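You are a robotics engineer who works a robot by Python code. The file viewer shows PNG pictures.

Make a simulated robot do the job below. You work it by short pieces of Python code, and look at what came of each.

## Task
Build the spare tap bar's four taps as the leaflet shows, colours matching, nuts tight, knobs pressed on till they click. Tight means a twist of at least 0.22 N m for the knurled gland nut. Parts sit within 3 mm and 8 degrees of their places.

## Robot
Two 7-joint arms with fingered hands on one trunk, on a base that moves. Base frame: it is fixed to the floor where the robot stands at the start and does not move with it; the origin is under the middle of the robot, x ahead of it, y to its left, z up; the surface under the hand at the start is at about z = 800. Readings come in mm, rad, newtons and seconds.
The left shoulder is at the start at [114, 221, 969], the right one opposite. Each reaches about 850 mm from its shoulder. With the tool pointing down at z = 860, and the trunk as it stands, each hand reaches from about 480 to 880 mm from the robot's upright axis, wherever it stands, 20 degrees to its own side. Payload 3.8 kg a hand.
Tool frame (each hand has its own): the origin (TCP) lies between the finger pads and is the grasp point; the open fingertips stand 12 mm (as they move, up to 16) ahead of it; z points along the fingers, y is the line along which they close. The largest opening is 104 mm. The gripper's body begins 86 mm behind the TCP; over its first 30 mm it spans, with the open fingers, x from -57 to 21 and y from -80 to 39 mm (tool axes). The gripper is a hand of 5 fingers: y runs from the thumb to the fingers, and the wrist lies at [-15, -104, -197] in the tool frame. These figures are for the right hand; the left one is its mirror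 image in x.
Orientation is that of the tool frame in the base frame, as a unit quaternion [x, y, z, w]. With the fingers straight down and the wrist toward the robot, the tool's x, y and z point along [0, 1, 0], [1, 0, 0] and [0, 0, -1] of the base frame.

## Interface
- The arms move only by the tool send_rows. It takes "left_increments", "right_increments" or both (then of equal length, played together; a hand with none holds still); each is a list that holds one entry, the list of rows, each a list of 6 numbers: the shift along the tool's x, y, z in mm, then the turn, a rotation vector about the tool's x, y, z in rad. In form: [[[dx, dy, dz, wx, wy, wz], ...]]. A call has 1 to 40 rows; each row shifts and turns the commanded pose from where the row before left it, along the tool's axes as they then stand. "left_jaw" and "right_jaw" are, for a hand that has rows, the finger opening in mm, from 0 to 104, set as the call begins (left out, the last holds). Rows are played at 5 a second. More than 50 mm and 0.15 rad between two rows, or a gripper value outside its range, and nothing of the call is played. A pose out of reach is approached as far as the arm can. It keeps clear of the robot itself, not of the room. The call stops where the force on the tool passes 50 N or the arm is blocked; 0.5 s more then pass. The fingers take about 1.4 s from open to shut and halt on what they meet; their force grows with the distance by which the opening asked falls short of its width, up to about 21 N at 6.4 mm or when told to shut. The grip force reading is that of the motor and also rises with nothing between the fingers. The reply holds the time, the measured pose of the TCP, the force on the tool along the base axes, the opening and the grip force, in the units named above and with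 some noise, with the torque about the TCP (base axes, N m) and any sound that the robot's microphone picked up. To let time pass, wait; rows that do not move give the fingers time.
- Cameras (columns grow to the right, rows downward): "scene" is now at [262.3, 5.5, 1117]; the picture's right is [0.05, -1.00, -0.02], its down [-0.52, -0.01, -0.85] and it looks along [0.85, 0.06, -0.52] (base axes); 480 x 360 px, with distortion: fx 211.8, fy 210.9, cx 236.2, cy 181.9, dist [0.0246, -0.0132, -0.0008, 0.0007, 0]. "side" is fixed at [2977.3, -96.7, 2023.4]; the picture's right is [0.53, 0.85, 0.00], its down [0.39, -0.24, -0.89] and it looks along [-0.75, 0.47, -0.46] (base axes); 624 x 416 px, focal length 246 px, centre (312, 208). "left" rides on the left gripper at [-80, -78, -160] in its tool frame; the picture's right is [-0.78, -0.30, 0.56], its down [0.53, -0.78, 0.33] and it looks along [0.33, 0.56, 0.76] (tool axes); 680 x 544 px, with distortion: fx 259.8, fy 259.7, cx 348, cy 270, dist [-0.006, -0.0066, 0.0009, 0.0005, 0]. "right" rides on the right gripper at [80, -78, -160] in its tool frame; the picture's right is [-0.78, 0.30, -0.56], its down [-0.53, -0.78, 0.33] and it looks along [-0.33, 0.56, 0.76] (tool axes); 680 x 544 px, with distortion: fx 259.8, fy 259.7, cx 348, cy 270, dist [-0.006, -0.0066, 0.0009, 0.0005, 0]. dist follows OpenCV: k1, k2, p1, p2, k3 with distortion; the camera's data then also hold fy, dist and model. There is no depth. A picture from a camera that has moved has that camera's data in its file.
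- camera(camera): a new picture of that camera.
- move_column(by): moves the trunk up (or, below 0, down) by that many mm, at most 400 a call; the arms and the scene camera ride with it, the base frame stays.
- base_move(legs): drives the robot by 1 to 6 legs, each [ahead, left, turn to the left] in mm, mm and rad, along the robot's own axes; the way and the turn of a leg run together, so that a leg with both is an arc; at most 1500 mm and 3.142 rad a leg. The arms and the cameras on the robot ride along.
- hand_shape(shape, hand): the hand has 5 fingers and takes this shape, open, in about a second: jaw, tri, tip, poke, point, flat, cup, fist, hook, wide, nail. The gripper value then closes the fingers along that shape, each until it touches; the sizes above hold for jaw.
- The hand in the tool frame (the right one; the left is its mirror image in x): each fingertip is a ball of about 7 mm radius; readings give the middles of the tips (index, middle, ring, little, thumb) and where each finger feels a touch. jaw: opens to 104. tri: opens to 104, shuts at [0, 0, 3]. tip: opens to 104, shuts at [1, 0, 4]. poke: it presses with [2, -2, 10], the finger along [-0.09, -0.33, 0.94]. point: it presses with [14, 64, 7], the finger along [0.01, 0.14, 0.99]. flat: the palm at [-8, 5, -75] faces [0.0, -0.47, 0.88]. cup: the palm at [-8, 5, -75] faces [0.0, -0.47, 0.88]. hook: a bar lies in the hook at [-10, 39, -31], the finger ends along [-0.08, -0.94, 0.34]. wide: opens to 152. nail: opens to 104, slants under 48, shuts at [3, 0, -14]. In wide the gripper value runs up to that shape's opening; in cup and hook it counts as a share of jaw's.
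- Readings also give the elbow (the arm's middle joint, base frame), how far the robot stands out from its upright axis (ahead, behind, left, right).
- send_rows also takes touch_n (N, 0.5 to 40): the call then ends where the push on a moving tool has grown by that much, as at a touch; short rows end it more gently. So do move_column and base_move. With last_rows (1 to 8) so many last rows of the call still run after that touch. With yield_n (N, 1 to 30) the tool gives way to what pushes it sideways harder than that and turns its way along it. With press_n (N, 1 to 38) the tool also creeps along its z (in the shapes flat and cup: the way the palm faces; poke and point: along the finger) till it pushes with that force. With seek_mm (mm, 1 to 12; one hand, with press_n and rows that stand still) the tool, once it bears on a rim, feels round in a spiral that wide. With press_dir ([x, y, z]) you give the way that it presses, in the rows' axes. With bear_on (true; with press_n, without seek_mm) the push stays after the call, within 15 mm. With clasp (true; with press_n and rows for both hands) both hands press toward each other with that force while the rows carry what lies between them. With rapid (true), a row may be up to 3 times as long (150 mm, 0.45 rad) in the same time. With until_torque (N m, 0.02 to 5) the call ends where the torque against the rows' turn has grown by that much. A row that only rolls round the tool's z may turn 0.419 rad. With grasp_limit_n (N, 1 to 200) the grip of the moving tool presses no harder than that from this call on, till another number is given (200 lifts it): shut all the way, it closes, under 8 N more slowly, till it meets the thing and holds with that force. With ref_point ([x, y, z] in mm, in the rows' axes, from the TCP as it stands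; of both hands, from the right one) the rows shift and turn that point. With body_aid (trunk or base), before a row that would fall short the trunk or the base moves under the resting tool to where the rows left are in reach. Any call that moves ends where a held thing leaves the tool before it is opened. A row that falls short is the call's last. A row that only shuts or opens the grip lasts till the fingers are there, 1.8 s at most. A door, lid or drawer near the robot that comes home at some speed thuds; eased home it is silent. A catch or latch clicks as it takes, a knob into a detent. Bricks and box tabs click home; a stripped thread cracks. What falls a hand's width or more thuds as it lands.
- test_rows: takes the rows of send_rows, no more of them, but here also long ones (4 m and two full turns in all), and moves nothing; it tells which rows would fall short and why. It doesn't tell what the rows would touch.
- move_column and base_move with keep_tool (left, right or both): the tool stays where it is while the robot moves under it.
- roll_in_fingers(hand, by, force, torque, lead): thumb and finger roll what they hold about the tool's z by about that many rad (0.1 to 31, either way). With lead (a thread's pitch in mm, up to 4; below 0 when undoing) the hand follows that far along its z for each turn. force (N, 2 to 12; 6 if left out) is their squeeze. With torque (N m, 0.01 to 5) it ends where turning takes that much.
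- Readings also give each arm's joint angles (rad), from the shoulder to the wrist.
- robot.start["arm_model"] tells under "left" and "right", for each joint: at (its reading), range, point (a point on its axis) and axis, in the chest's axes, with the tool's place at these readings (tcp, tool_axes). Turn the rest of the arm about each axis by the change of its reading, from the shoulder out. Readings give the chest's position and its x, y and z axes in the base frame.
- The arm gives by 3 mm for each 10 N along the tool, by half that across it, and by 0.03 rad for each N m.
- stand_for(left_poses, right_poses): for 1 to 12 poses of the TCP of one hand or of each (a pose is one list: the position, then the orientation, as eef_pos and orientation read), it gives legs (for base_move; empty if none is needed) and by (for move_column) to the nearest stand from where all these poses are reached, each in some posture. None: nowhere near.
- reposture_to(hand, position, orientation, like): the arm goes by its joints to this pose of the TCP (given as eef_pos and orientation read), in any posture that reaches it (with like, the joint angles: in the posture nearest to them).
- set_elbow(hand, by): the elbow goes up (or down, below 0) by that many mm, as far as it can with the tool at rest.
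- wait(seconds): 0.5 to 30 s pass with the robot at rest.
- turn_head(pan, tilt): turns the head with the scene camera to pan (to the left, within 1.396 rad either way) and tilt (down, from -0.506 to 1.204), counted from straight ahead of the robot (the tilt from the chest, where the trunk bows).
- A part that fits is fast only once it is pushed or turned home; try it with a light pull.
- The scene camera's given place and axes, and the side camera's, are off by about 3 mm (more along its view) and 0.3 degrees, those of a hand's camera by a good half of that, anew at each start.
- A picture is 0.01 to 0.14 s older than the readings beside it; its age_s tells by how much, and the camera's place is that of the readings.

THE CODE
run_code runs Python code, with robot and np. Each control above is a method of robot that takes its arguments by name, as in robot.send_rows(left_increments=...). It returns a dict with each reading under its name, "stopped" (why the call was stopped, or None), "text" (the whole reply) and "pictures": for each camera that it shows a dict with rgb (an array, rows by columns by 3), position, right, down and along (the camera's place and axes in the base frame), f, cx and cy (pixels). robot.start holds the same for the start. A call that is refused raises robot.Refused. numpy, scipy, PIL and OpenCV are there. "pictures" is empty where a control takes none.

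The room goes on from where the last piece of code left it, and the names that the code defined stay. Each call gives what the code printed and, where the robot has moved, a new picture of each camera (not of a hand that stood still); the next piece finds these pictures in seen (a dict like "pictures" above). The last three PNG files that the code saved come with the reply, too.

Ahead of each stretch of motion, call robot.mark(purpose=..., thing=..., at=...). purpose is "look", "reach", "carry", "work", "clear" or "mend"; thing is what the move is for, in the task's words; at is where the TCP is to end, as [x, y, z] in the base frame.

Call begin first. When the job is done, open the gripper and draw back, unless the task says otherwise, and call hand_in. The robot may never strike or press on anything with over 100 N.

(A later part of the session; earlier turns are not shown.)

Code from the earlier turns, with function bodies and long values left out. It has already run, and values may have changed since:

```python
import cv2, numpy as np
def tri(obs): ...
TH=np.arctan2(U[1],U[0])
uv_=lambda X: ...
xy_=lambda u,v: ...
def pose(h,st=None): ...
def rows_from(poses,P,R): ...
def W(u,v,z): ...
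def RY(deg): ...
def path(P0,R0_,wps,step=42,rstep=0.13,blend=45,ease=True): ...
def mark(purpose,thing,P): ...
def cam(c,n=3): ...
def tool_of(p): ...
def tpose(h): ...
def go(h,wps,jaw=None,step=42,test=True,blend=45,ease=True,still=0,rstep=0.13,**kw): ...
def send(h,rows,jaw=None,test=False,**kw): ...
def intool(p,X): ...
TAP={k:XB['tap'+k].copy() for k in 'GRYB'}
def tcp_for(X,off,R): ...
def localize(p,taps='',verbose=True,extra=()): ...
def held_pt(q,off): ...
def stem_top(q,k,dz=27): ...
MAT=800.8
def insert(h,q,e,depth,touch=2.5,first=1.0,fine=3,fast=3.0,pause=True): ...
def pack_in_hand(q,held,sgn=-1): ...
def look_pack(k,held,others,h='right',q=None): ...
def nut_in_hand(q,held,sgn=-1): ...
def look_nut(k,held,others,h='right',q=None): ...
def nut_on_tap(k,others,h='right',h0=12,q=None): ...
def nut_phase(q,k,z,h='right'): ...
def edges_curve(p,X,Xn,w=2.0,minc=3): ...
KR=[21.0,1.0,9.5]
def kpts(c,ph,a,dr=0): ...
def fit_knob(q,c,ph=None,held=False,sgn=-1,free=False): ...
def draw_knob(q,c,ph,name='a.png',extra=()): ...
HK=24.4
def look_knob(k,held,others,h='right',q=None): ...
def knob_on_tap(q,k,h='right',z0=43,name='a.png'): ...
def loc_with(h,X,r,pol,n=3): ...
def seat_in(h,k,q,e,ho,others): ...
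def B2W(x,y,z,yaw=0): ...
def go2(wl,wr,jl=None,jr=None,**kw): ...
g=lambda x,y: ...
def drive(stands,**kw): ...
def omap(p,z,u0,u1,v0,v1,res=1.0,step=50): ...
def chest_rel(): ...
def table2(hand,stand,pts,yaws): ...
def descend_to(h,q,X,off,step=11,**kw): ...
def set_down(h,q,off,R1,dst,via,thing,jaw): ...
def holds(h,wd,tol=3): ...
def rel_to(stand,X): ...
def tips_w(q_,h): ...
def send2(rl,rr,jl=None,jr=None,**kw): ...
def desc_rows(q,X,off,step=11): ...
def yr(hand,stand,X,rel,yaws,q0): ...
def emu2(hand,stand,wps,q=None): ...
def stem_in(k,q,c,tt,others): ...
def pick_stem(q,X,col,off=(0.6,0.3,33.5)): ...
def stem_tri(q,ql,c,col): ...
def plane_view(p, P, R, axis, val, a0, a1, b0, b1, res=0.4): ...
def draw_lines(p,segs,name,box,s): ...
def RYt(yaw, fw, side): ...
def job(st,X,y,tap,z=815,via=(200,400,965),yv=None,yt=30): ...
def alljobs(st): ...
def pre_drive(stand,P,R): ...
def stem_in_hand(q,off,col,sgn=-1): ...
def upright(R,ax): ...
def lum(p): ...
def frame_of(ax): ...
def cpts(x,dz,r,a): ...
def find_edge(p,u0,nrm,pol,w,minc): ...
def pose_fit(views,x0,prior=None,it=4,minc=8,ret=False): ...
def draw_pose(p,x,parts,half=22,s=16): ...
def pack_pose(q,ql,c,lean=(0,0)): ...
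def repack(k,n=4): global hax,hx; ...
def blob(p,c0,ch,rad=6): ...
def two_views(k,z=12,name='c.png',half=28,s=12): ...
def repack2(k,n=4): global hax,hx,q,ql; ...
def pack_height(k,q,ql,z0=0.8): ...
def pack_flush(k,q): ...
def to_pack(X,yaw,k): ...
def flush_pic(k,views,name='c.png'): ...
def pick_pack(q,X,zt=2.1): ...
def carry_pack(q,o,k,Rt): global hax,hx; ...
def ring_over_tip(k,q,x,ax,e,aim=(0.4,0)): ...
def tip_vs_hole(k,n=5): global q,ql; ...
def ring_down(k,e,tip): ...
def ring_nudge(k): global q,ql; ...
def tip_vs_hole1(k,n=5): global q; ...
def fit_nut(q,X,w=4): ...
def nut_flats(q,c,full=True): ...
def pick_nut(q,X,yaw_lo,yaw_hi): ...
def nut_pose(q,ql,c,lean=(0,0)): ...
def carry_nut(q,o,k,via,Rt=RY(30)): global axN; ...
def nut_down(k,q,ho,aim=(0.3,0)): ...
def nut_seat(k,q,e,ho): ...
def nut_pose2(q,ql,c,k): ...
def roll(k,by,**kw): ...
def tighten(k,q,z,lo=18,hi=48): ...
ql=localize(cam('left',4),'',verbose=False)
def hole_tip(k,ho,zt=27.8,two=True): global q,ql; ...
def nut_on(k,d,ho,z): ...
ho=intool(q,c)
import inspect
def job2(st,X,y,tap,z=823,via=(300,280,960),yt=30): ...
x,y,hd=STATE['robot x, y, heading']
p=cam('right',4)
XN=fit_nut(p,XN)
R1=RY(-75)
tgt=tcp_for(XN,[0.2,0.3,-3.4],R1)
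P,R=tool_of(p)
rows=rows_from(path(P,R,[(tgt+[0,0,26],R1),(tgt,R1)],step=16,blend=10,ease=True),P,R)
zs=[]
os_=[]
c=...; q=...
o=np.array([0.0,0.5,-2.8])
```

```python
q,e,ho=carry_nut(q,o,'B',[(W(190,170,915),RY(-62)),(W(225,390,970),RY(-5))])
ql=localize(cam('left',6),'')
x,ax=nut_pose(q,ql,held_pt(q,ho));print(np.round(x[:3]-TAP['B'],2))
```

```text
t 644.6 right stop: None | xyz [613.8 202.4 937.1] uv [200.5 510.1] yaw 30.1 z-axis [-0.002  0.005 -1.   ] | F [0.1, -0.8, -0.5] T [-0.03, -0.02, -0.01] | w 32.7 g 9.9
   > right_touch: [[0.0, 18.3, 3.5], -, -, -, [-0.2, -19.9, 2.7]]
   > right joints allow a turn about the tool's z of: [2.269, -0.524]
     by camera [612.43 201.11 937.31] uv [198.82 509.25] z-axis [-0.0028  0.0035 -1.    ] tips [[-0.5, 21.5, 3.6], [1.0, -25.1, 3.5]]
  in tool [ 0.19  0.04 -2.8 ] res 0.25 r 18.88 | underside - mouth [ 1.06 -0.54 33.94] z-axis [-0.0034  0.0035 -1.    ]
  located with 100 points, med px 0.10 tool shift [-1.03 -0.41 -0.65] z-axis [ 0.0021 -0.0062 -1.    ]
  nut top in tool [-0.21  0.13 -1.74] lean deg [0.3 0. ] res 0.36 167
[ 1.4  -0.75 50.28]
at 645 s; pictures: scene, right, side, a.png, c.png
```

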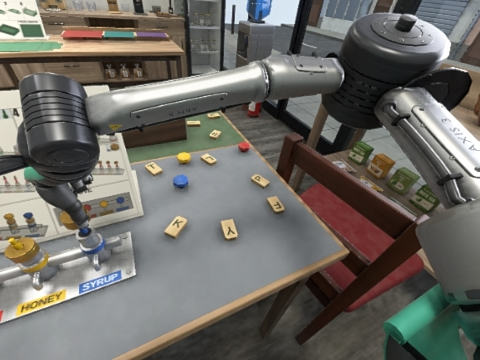

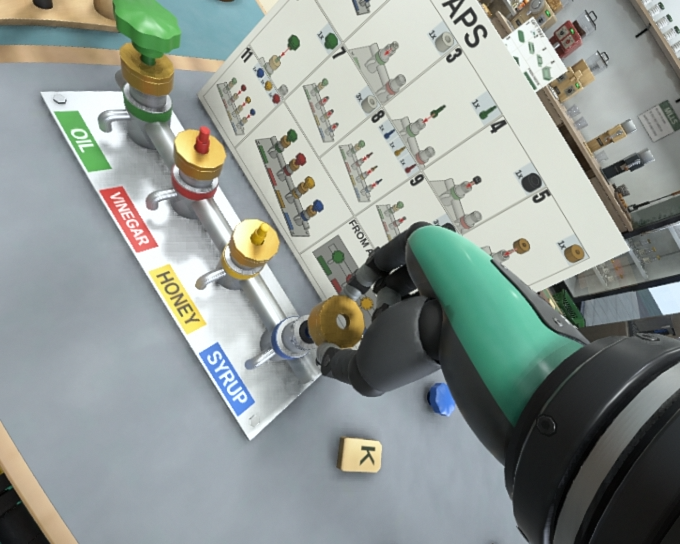

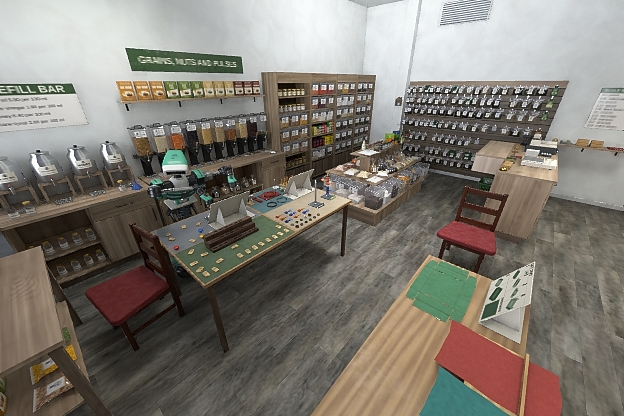

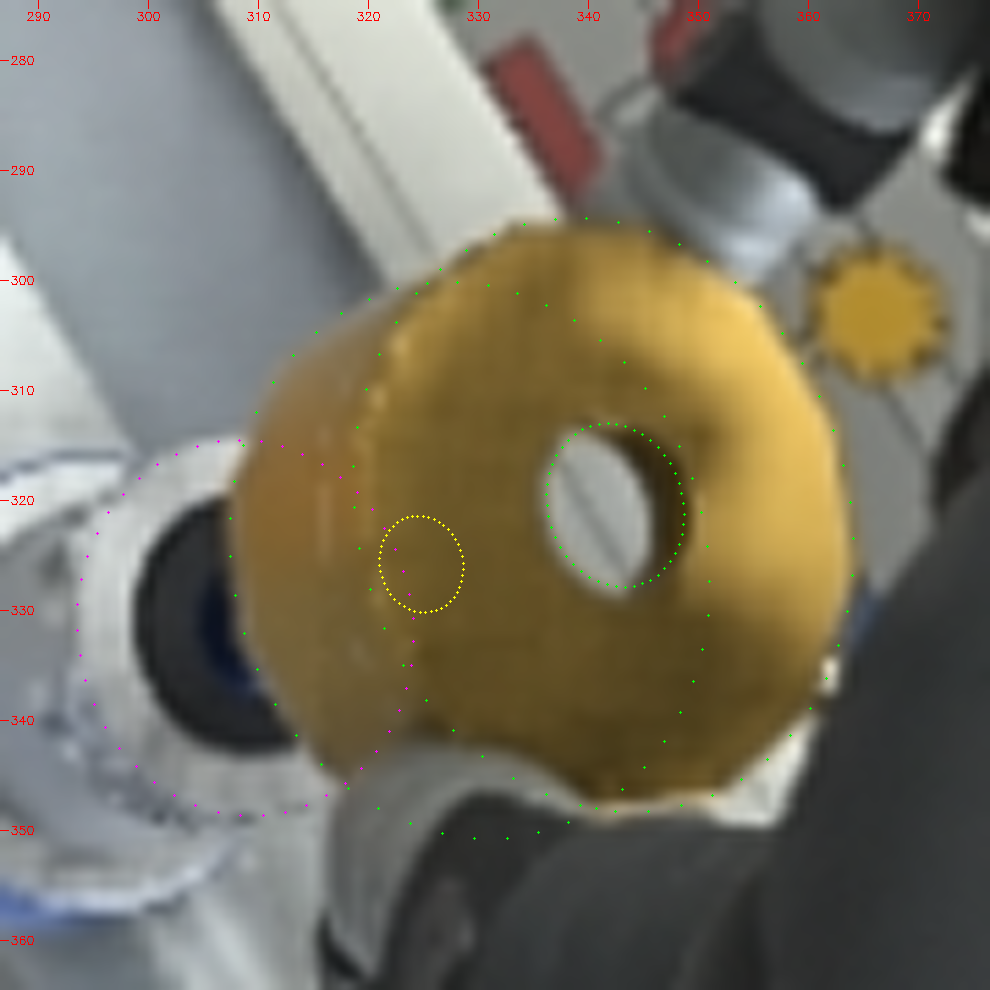

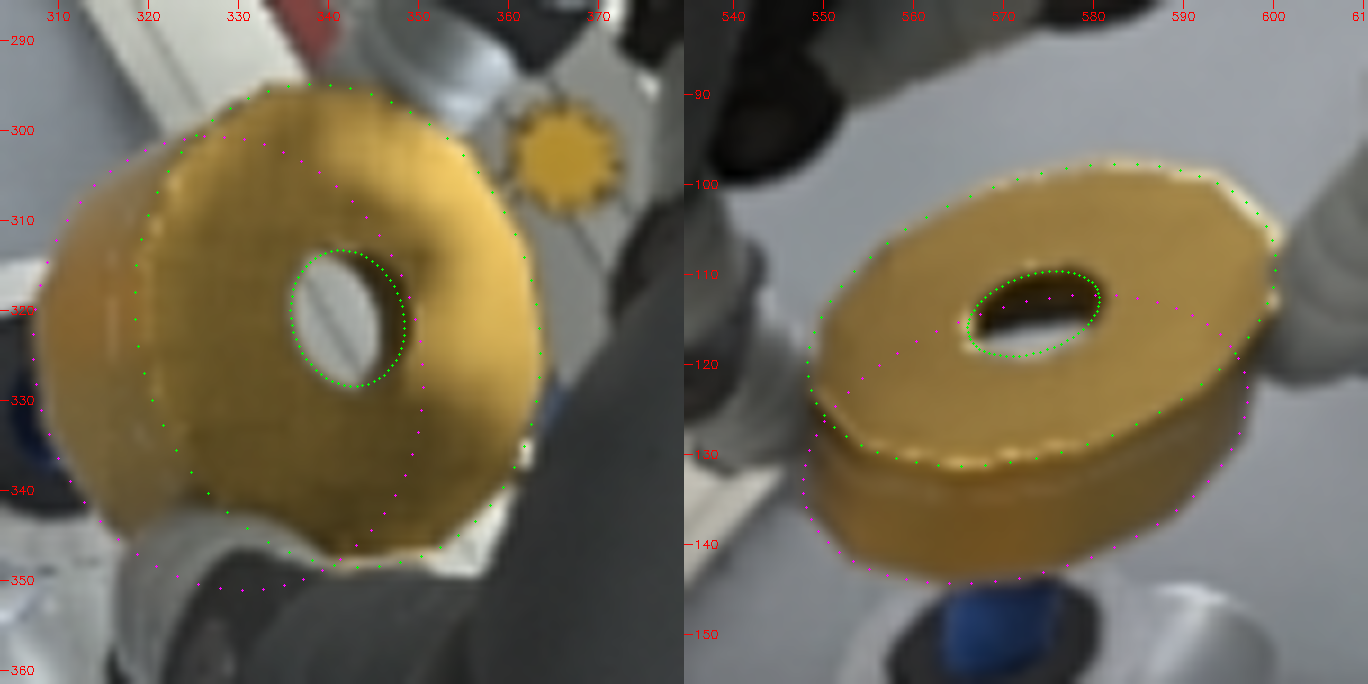

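```python
ho=intool(q,x[:3]);axN=tool_of(q)[1].T@ax
mark('carry','knurled gland nut',TAP['B']+[0,0,22])
r,q,e,ho,t=nut_down('B',q,ho,(0.25,-0.1))
c=hole_tip('B',ho)
```

```text
t 646.2 right stop: None | xyz [613.5 202.4 910.2] uv [200.2 510.2] yaw 30.0 z-axis [ 0.003  0.007 -1.   ] | F [-0.1, -0.2, -0.4] T [0.0, 0.02, 0.03] | w 32.7 g 10.4
   > right_touch: [[0.3, 17.6, 4.8], -, -, -, [0.2, -20.8, 1.7]]
   > right joints allow a turn about the tool's z of: [2.443, -0.524]
     by camera [612.08 202.64 910.66] uv [198.93 510.81] z-axis [ 0.0057  0.0043 -1.    ] tips [[-0.5, 21.5, 3.6], [1.0, -25.1, 3.5]]
  in tool [-1.16  1.38 -1.73] res 0.31 r 19.09 | underside - mouth [2.04 1.   6.87] z-axis [ 0.0045  0.0035 -1.    ]
  tip - axis [ 0.56 -0.26 28.  ]
  nut top - mouth [ 0.06  1.04 25.6 ] in tool [ 0.31  0.07 -3.07] lean [-1.4  2. ] res 0.33
at 646 s; pictures: scene, right, side, a.png, c.png
```

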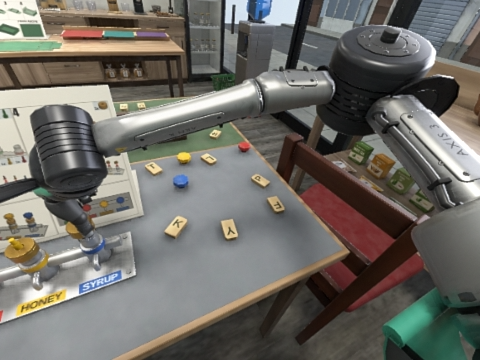

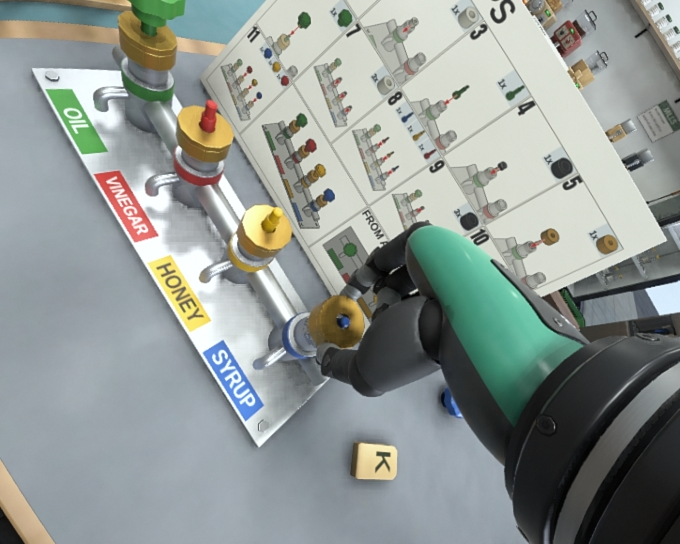

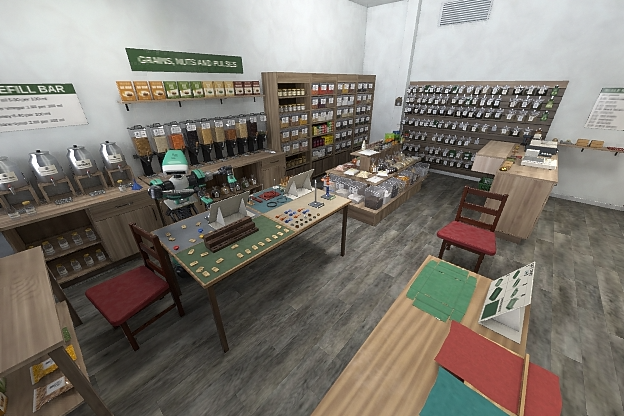

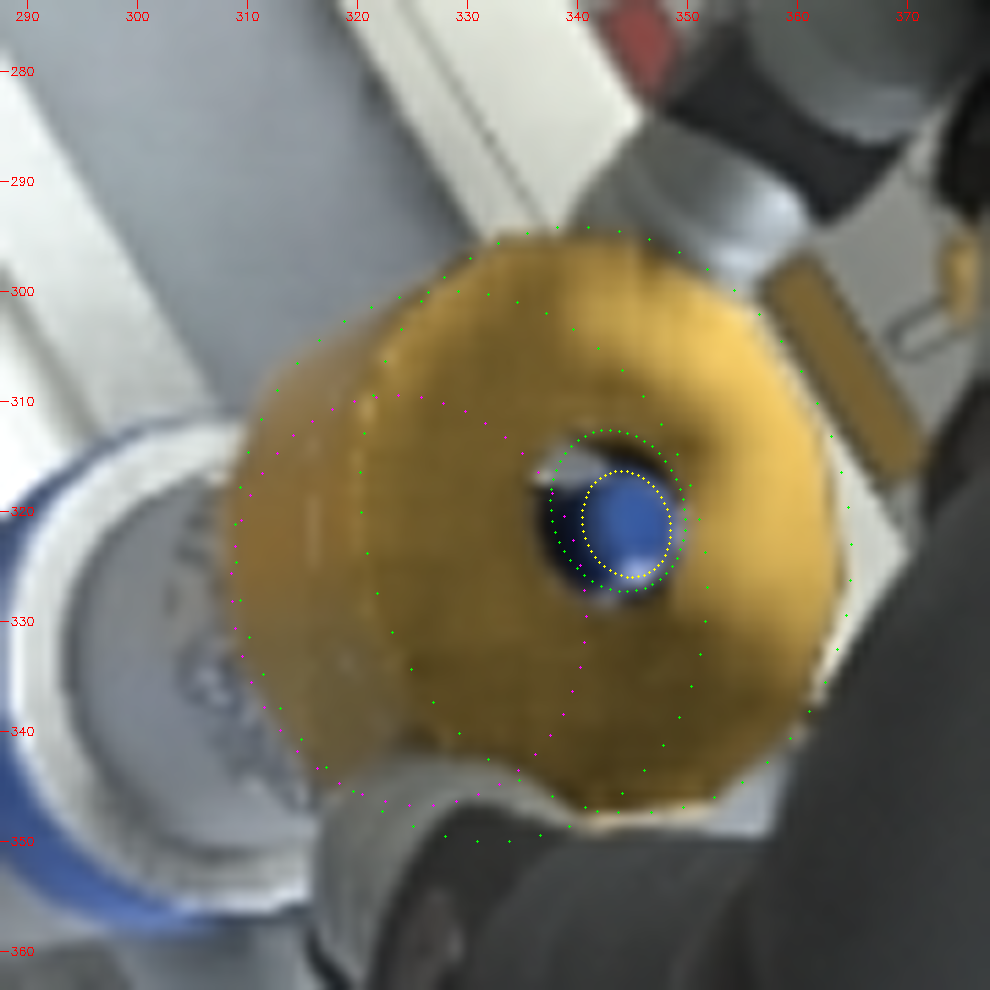

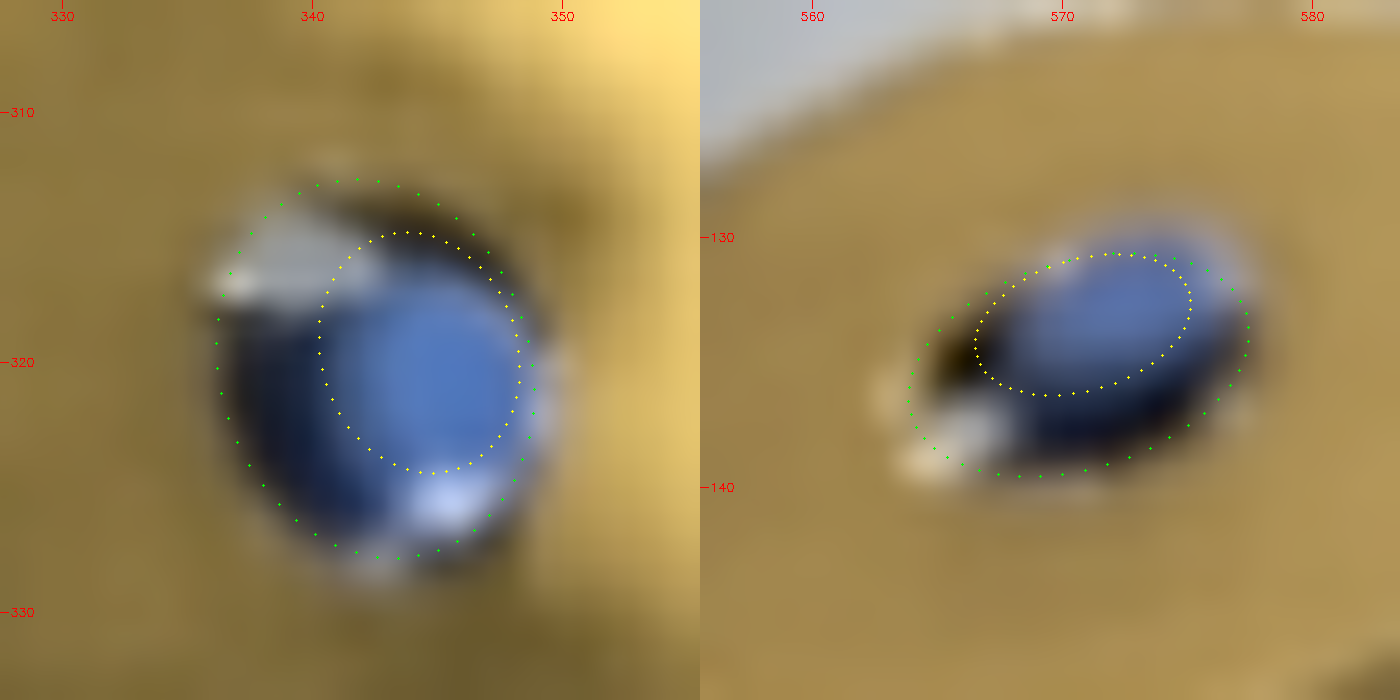

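```python
T=tri([(q,[345.3,321.0]),(ql,[573.0,132.7])]) if True else None
print(T, np.array(T[0] if isinstance(T,tuple) else T)-TAP['B'], c-TAP['B'])
ho=intool(q,c)
mark('carry','knurled gland nut',TAP['B']+[0,0,10])
r,q,e=nut_on('B',(0.0,-0.85),ho,8.0)
q,z=nut_on_tap('B','',h0=13)
```

```text
(array([610.91567982, 202.99818509, 916.74633966]), [array([-0.7,  0.1]), array([-0.2, -0.4])]) [-0.90026802 -0.0639896  28.94633966] [ 0.06031966  1.04225344 25.59767214]
t 649.2 right stop: stopped in row 11 (right hand): the force on the tool changed by as much as was asked; the commanded pose now lies on the row's line, as far along as the tool got | xyz [612.9 201.7 899. ] uv [199.4 509.7] yaw 30.0 z-axis [ 0.005  0.002 -1.   ] | F [-0.5, -0.5, 0.2] T [-0.01, 0.0, 0.04] | w 32.6 g 10.3
   > right_touch: [[0.8, 18.2, 4.1], -, -, -, [1.5, -18.8, 2.5]]
   > right joints allow a turn about the tool's z of: [2.443, -0.524]
   > stopped in row 11 (right hand): the force on the tool changed by as much as was asked; the commanded pose now lies on the row's line, as far along as the tool got
     by camera [612.59 201.57 898.66] uv [199.11 509.64] z-axis [ 0.0057  0.0016 -1.    ] tips [[-0.5, 21.5, 3.6], [1.0, -25.1, 3.5]]
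  in tool [-0.11  0.95 -3.07] res 0.33 r 19.03 | underside - mouth [ 0.92  0.39 -4.23] z-axis [ 0.0048  0.0026 -1.    ]
  nut top above mouth 13.57 in tool [ 0.29  0.04 -3.46]
at 649 s; pictures: scene, right, side, a.png
```

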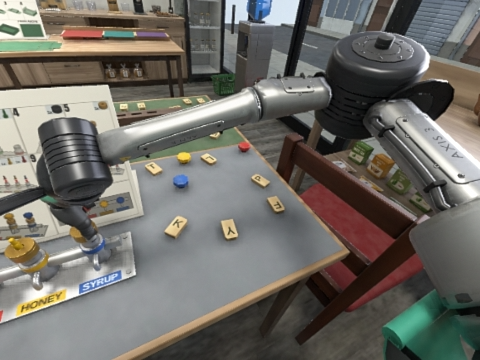

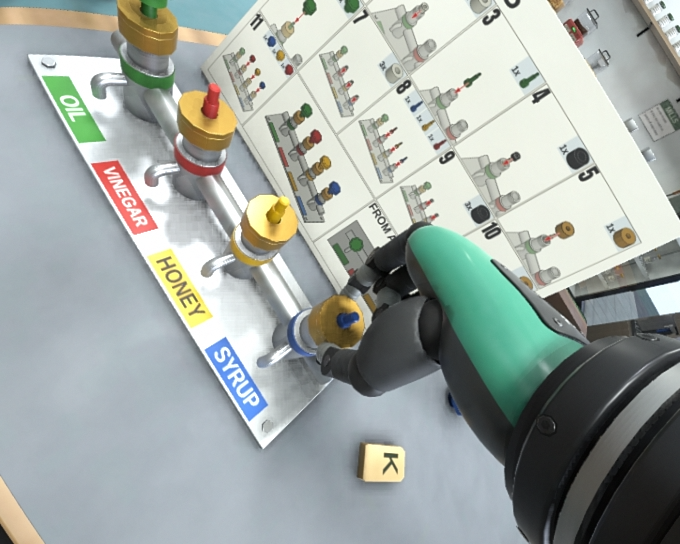

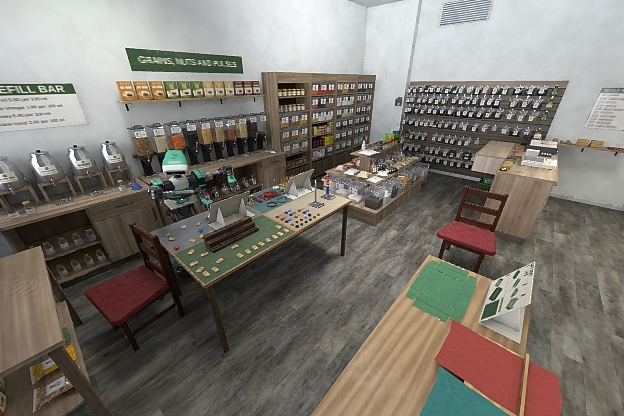

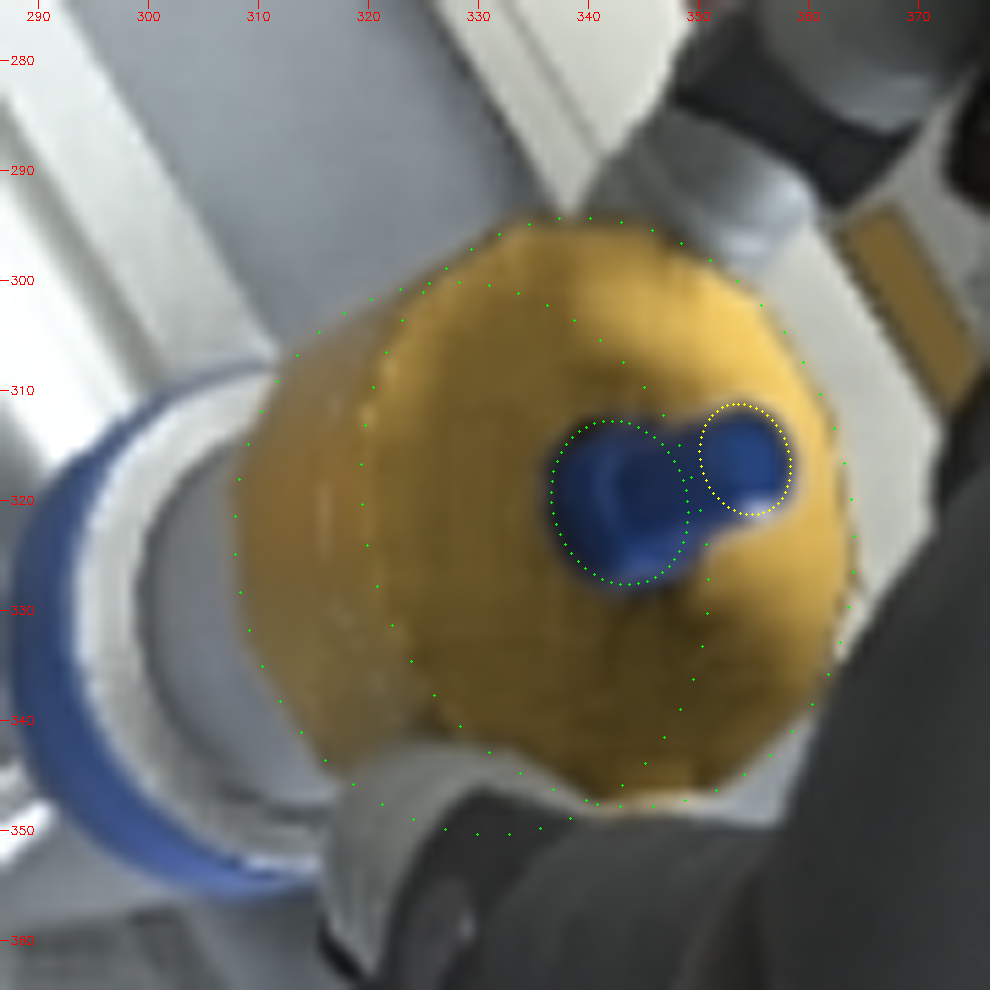

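```python
r=roll('B',14.5)
q,z=nut_on_tap('B','',h0=7)
```

```text
t 693.0 right stop: None | xyz [612.1 202.  892.6] uv [198.8 510.2] yaw 30.0 z-axis [ 0.006  0.004 -1.   ] | F [-0.3, -0.7, 0.0] T [-0.02, -0.01, 0.01] | w 36.5 g 0.0
   > fingers rolled: 14.521
   > strokes: 22
  nut top above mouth 7.65 in tool [ 0.8   0.52 -2.4 ]
at 693 s; pictures: scene, right, side, a.png
```

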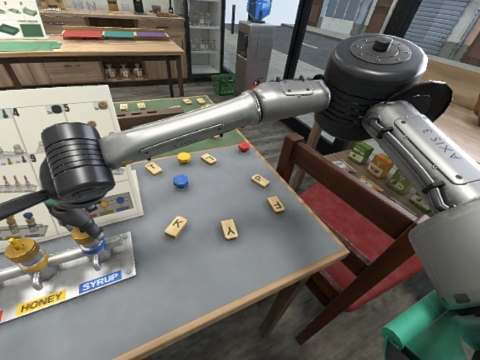

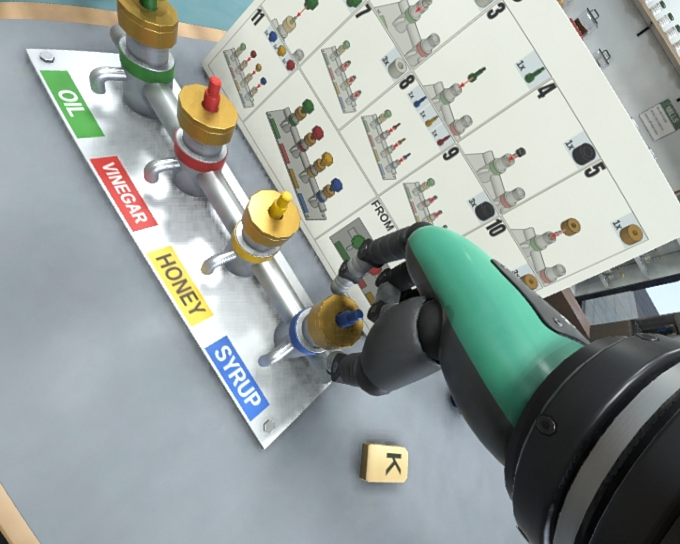

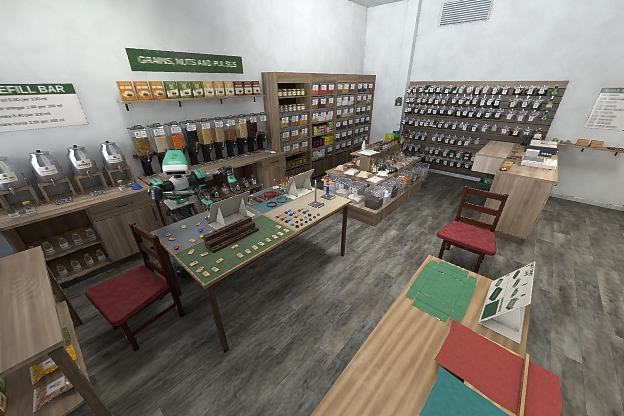

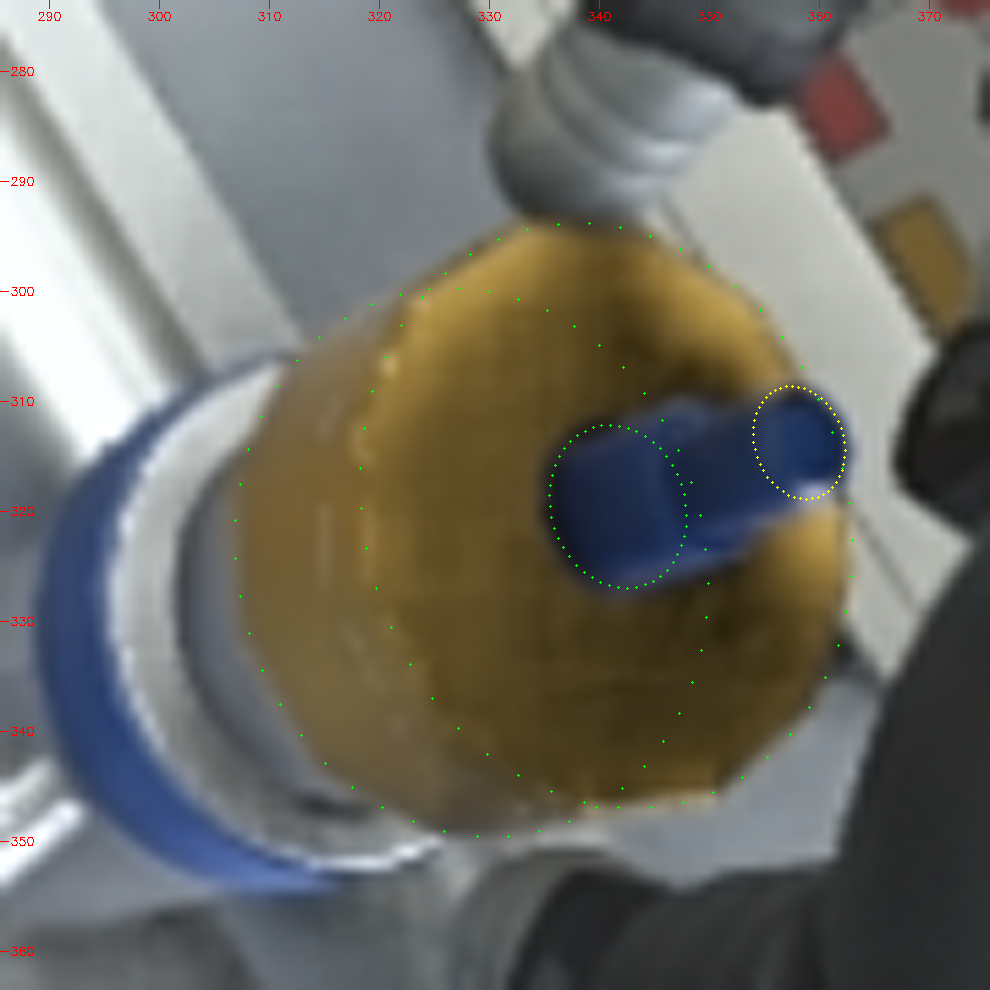

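```python
exec(inspect.getsource(tighten).replace('until_torque=0.3','until_torque=0.33').replace('def tighten','def tighten2'))
q,z,r=tighten2('B',q,z)
```

```text
flats 28.54490169804234 yaw 30.07969831377125 -> 28.54490169804234
t 693.6 right stop: None | xyz [612.6 201.4 891.7] uv [199.1 509.5] yaw 28.3 z-axis [ 0.006 -0.002 -1.   ] | F [0.0, -0.9, -0.8] T [-0.01, 0.02, -0.02] | w 47.5 g 0.1
   > right joints allow a turn about the tool's z of: [2.443, -0.698]
     by camera [613.94 202.75 892.63] uv [200.74 510.4 ] z-axis [ 0.0044 -0.0042 -1.    ] tips [[-0.2, 31.8, 3.6], [-0.5, -32.6, 3.4]]
  nut top above mouth 7.37 in tool [ 0.85  0.28 -3.71]
t 695.1 right stop: None | xyz [612.6 203.4 891. ] uv [199.6 511.4] yaw 28.3 z-axis [ 0.004 -0.006 -1.   ] | F [1.0, 0.7, -0.4] T [-0.01, 0.02, 0.01] | w 28.1 g 21.1
   > left_mean force: [0.08, -0.09, 0.06]
   > right_mean force: [0.39, 0.15, 0.04]
   > right_touch: [[-0.5, 17.7, 4.0], -, -, -, [-1.1, -19.9, 3.4]]
   > right joints allow a turn about the tool's z of: [2.443, -0.698]
     by camera [611.45 202.44 891.99] uv [198.26 510.8 ] z-axis [ 0.0032 -0.0054 -1.    ] tips [[-1.0, 21.4, 4.0], [-1.3, -24.2, 3.7]]
t 704.3 right stop: stopped in row 29 (right hand): the torque grew by the amount asked; the commanded pose is now the measured one | xyz [612.2 202.5 892. ] uv [199.  510.6] yaw -18.6 z-axis [ 0.003 -0.003 -1.   ] | F [2.4, -3.4, 0.5] T [-0.01, -0.05, 0.31] | w 28.0 g 20.8
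   > right_touch: [[0.8, 18.3, 4.0], -, -, -, [1.2, -18.8, 2.8]]
   > right joints allow a turn about the tool's z of: [1.571, -1.396]
   > stopped in row 29 (right hand): the torque grew by the amount asked; the commanded pose is now the measured one
     by camera [610.77 201.51 891.47] uv [197.34 510.1 ] z-axis [ 7.0e-04 -4.7e-03 -1.0e+00] tips [[1.2, 21.7, 3.5], [0.9, -23.9, 3.5]]
  nut top above mouth 7.14 in tool [ 0.74  0.51 -3.98]
  phase 0.0 -> 18.0
at 704 s; pictures: scene, right, side, a.png
```

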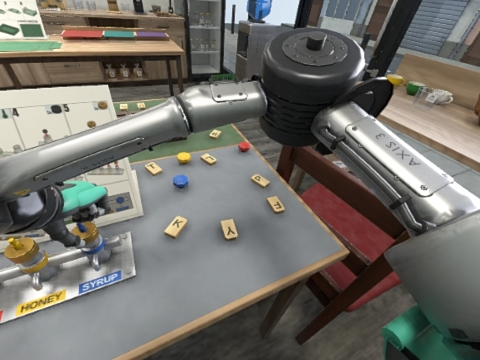

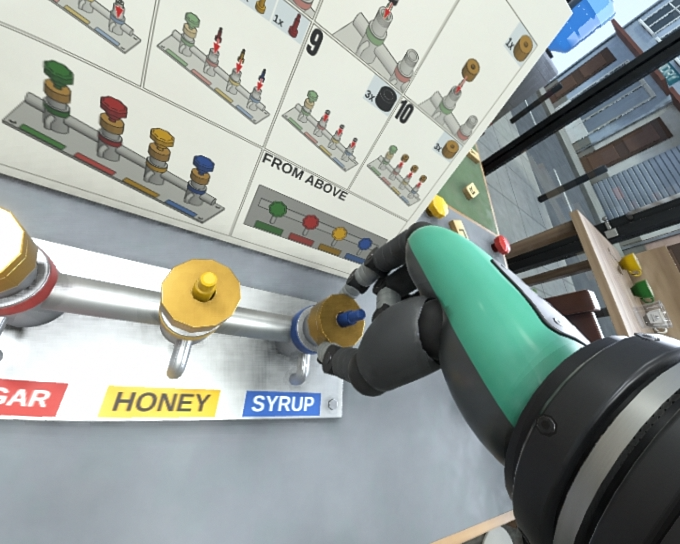

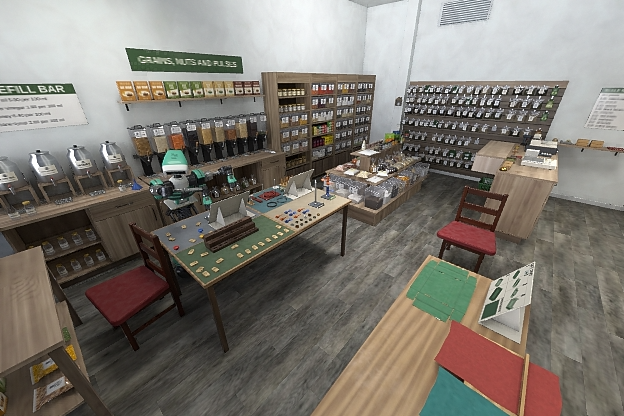

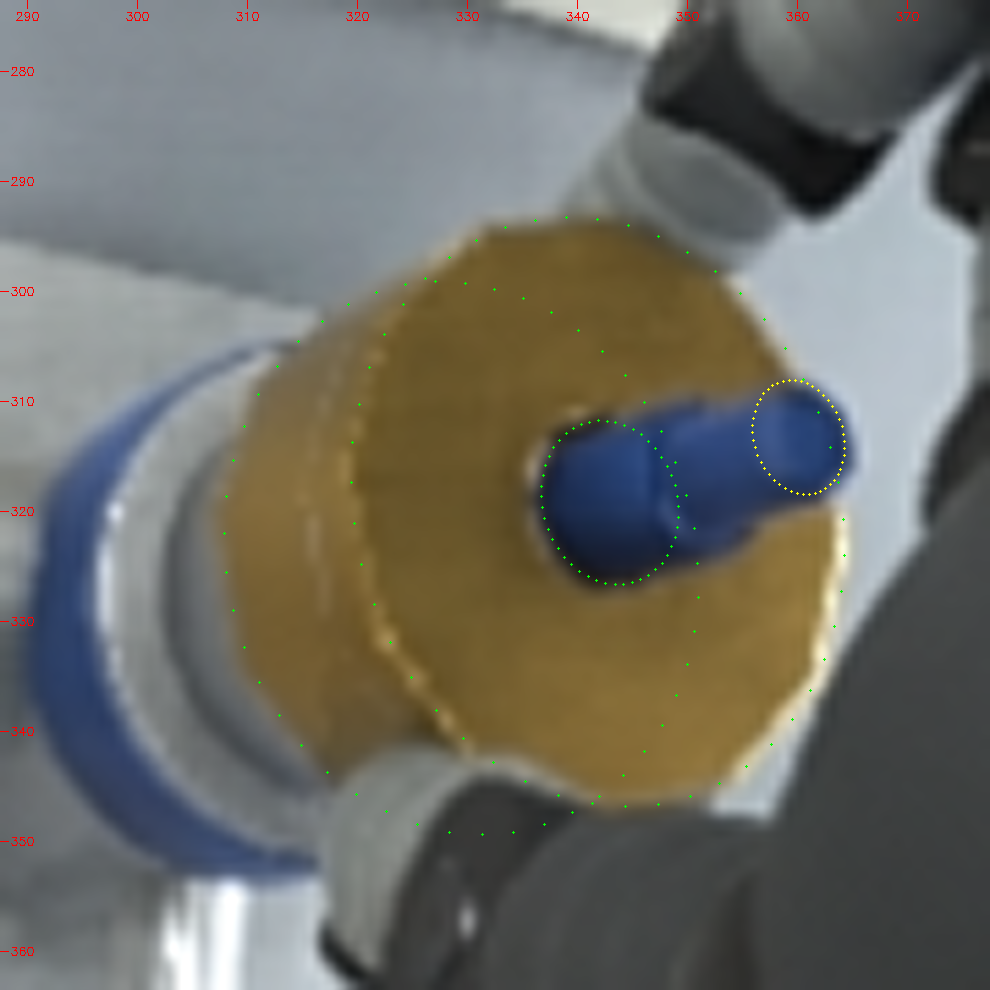

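```python
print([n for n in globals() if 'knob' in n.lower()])
mark('clear','knurled gland nut',pose('right')[0]+[0,0,60])
r=send('right',[[0]*6],jaw=56)
q,z=nut_on_tap('B','',h0=z)
ql=localize(cam('left',6),'')
c=np.r_[xy_(353,305),MAT+HK]
try:
    c2,ph,res=fit_knob(ql,c,None,sgn=1);print(np.round(uv_(c2),1),np.round((np.degrees(ph-TH)+22.5)%45,1),res);draw_knob(ql,c2,ph,'b.png')
except Exception as ex:print(ex)
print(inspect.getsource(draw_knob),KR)
```

```text
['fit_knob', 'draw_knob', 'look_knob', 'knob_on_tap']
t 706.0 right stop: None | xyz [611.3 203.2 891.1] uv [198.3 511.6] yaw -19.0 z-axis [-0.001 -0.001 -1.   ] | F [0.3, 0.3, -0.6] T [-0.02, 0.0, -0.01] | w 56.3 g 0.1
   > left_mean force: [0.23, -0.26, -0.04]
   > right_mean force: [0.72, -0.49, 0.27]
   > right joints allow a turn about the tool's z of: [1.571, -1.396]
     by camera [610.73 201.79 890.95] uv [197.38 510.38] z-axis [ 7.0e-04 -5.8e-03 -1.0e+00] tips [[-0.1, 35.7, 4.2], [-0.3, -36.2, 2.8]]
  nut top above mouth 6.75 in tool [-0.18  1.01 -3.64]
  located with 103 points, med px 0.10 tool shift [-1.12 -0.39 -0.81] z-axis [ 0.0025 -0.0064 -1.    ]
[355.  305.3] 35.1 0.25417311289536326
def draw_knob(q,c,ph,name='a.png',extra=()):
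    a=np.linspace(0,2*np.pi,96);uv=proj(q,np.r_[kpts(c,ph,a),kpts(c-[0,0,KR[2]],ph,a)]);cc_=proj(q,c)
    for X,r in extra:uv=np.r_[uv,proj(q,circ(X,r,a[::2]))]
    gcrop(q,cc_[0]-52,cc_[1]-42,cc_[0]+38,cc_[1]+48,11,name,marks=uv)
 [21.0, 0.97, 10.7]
at 706 s; pictures: scene, right, side, a.png, b.png
```

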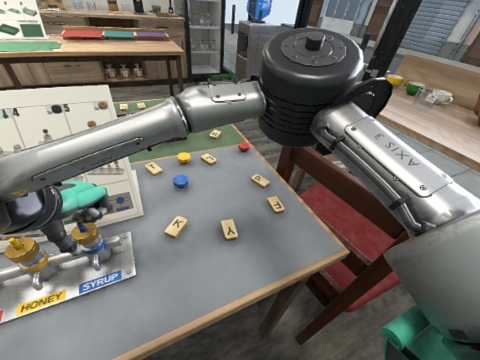

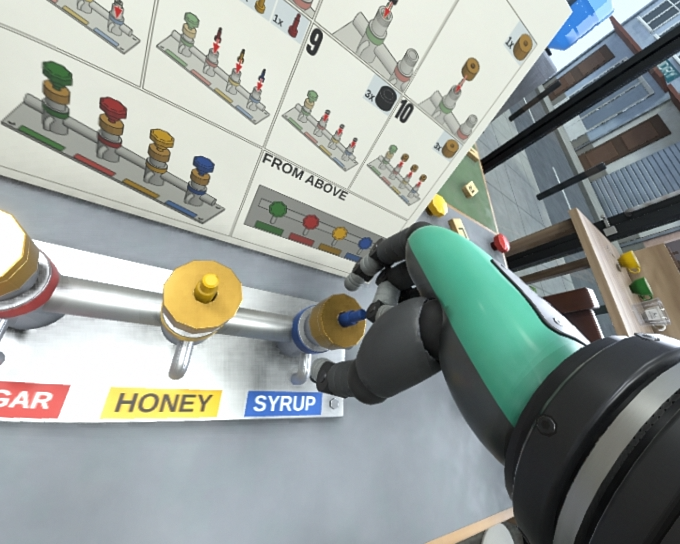

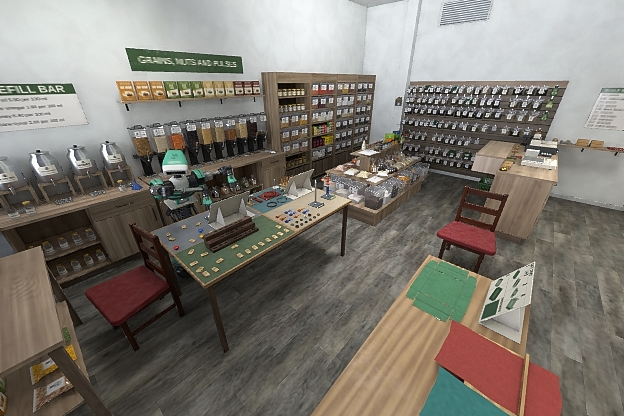

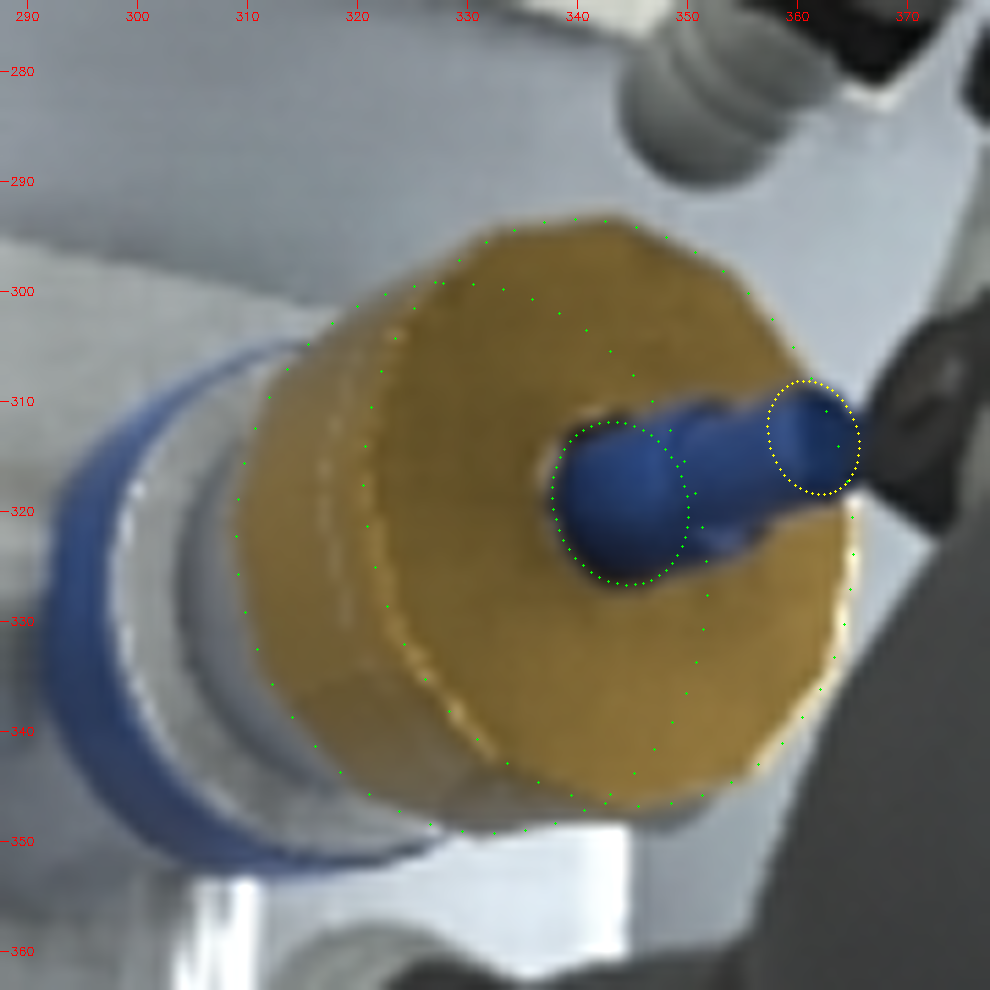

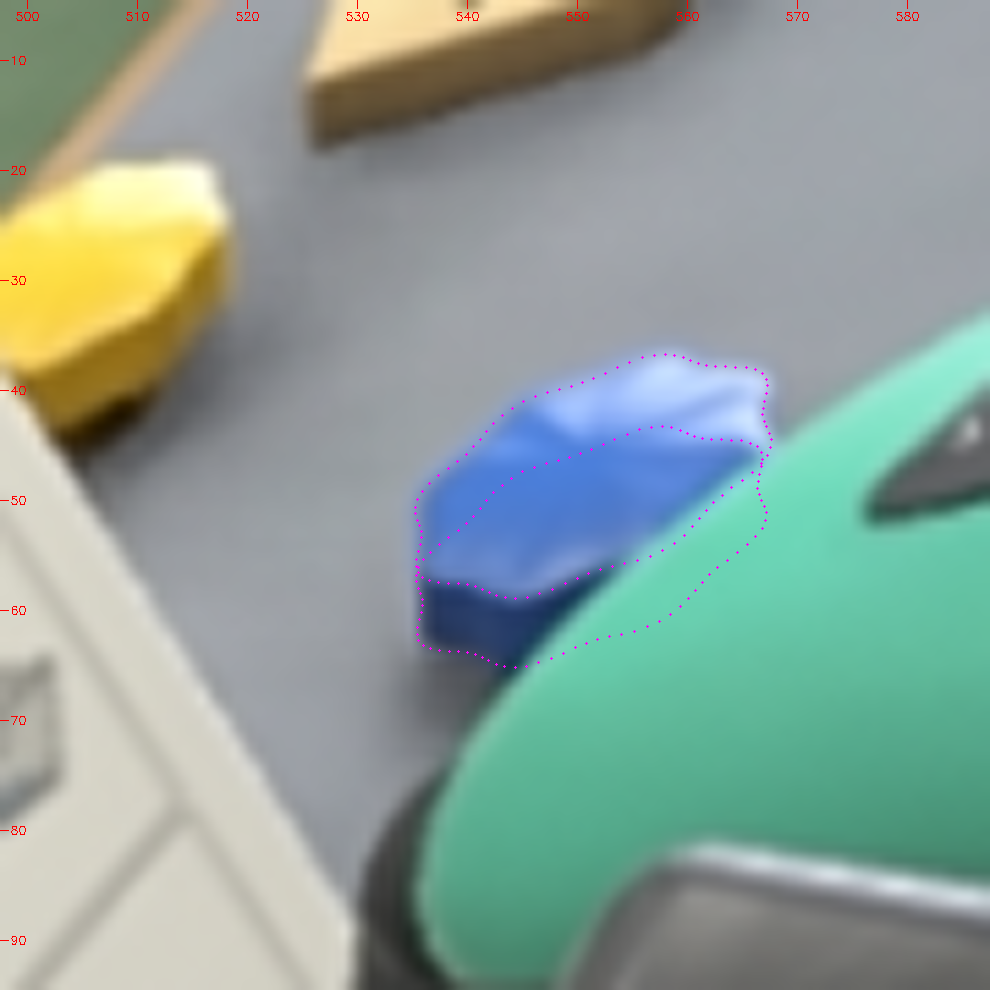

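```python
KB=np.r_[xy_(354.5,305.3),MAT+HK];P,R=tpose('right')
Ph=KB+[0,0,30];mark('reach','blue knob',np.r_[KB[:2],MAT+22.7])
r=go('right',[(P+[0,0,62],R),(W(225,375,945),RY(10)),(Ph+[0,0,30],RY(34)),(Ph,RY(34))],jaw=56)
q=localize(cam('right',4),'')
c,ph,res=fit_knob(q,KB,None);print(np.round(uv_(c),2),'valleys',np.round((np.degrees(ph-TH)+22.5)%45,1),res,np.round(intool(q,c),2));draw_knob(q,c,ph)
```

```text
t 708.7 right stop: None | xyz [820.6  49.4 856.6] uv [355.5 304.8] yaw 33.9 z-axis [ 0.005  0.002 -1.   ] | F [-0.2, 0.8, 0.0] T [0.02, 0.01, 0.01] | w 56.3 g 0.1
   > right joints allow a turn about the tool's z of: [2.443, 0.0]
     by camera [820.32  49.   857.35] uv [355.11 304.48] z-axis [ 0.0045  0.0029 -1.    ] tips [[-0.1, 35.7, 4.2], [-0.3, -36.2, 2.8]]
  located with 11 points, med px 0.21 tool shift [ 0.24  1.06 -1.6 ] z-axis [-1.0e-04 -1.2e-03 -1.0e+00]
[354.52 306.02] valleys 33.3 0.08531477859355277 [ 1.14 -0.57 30.55]
at 709 s; pictures: scene, right, side, a.png
```

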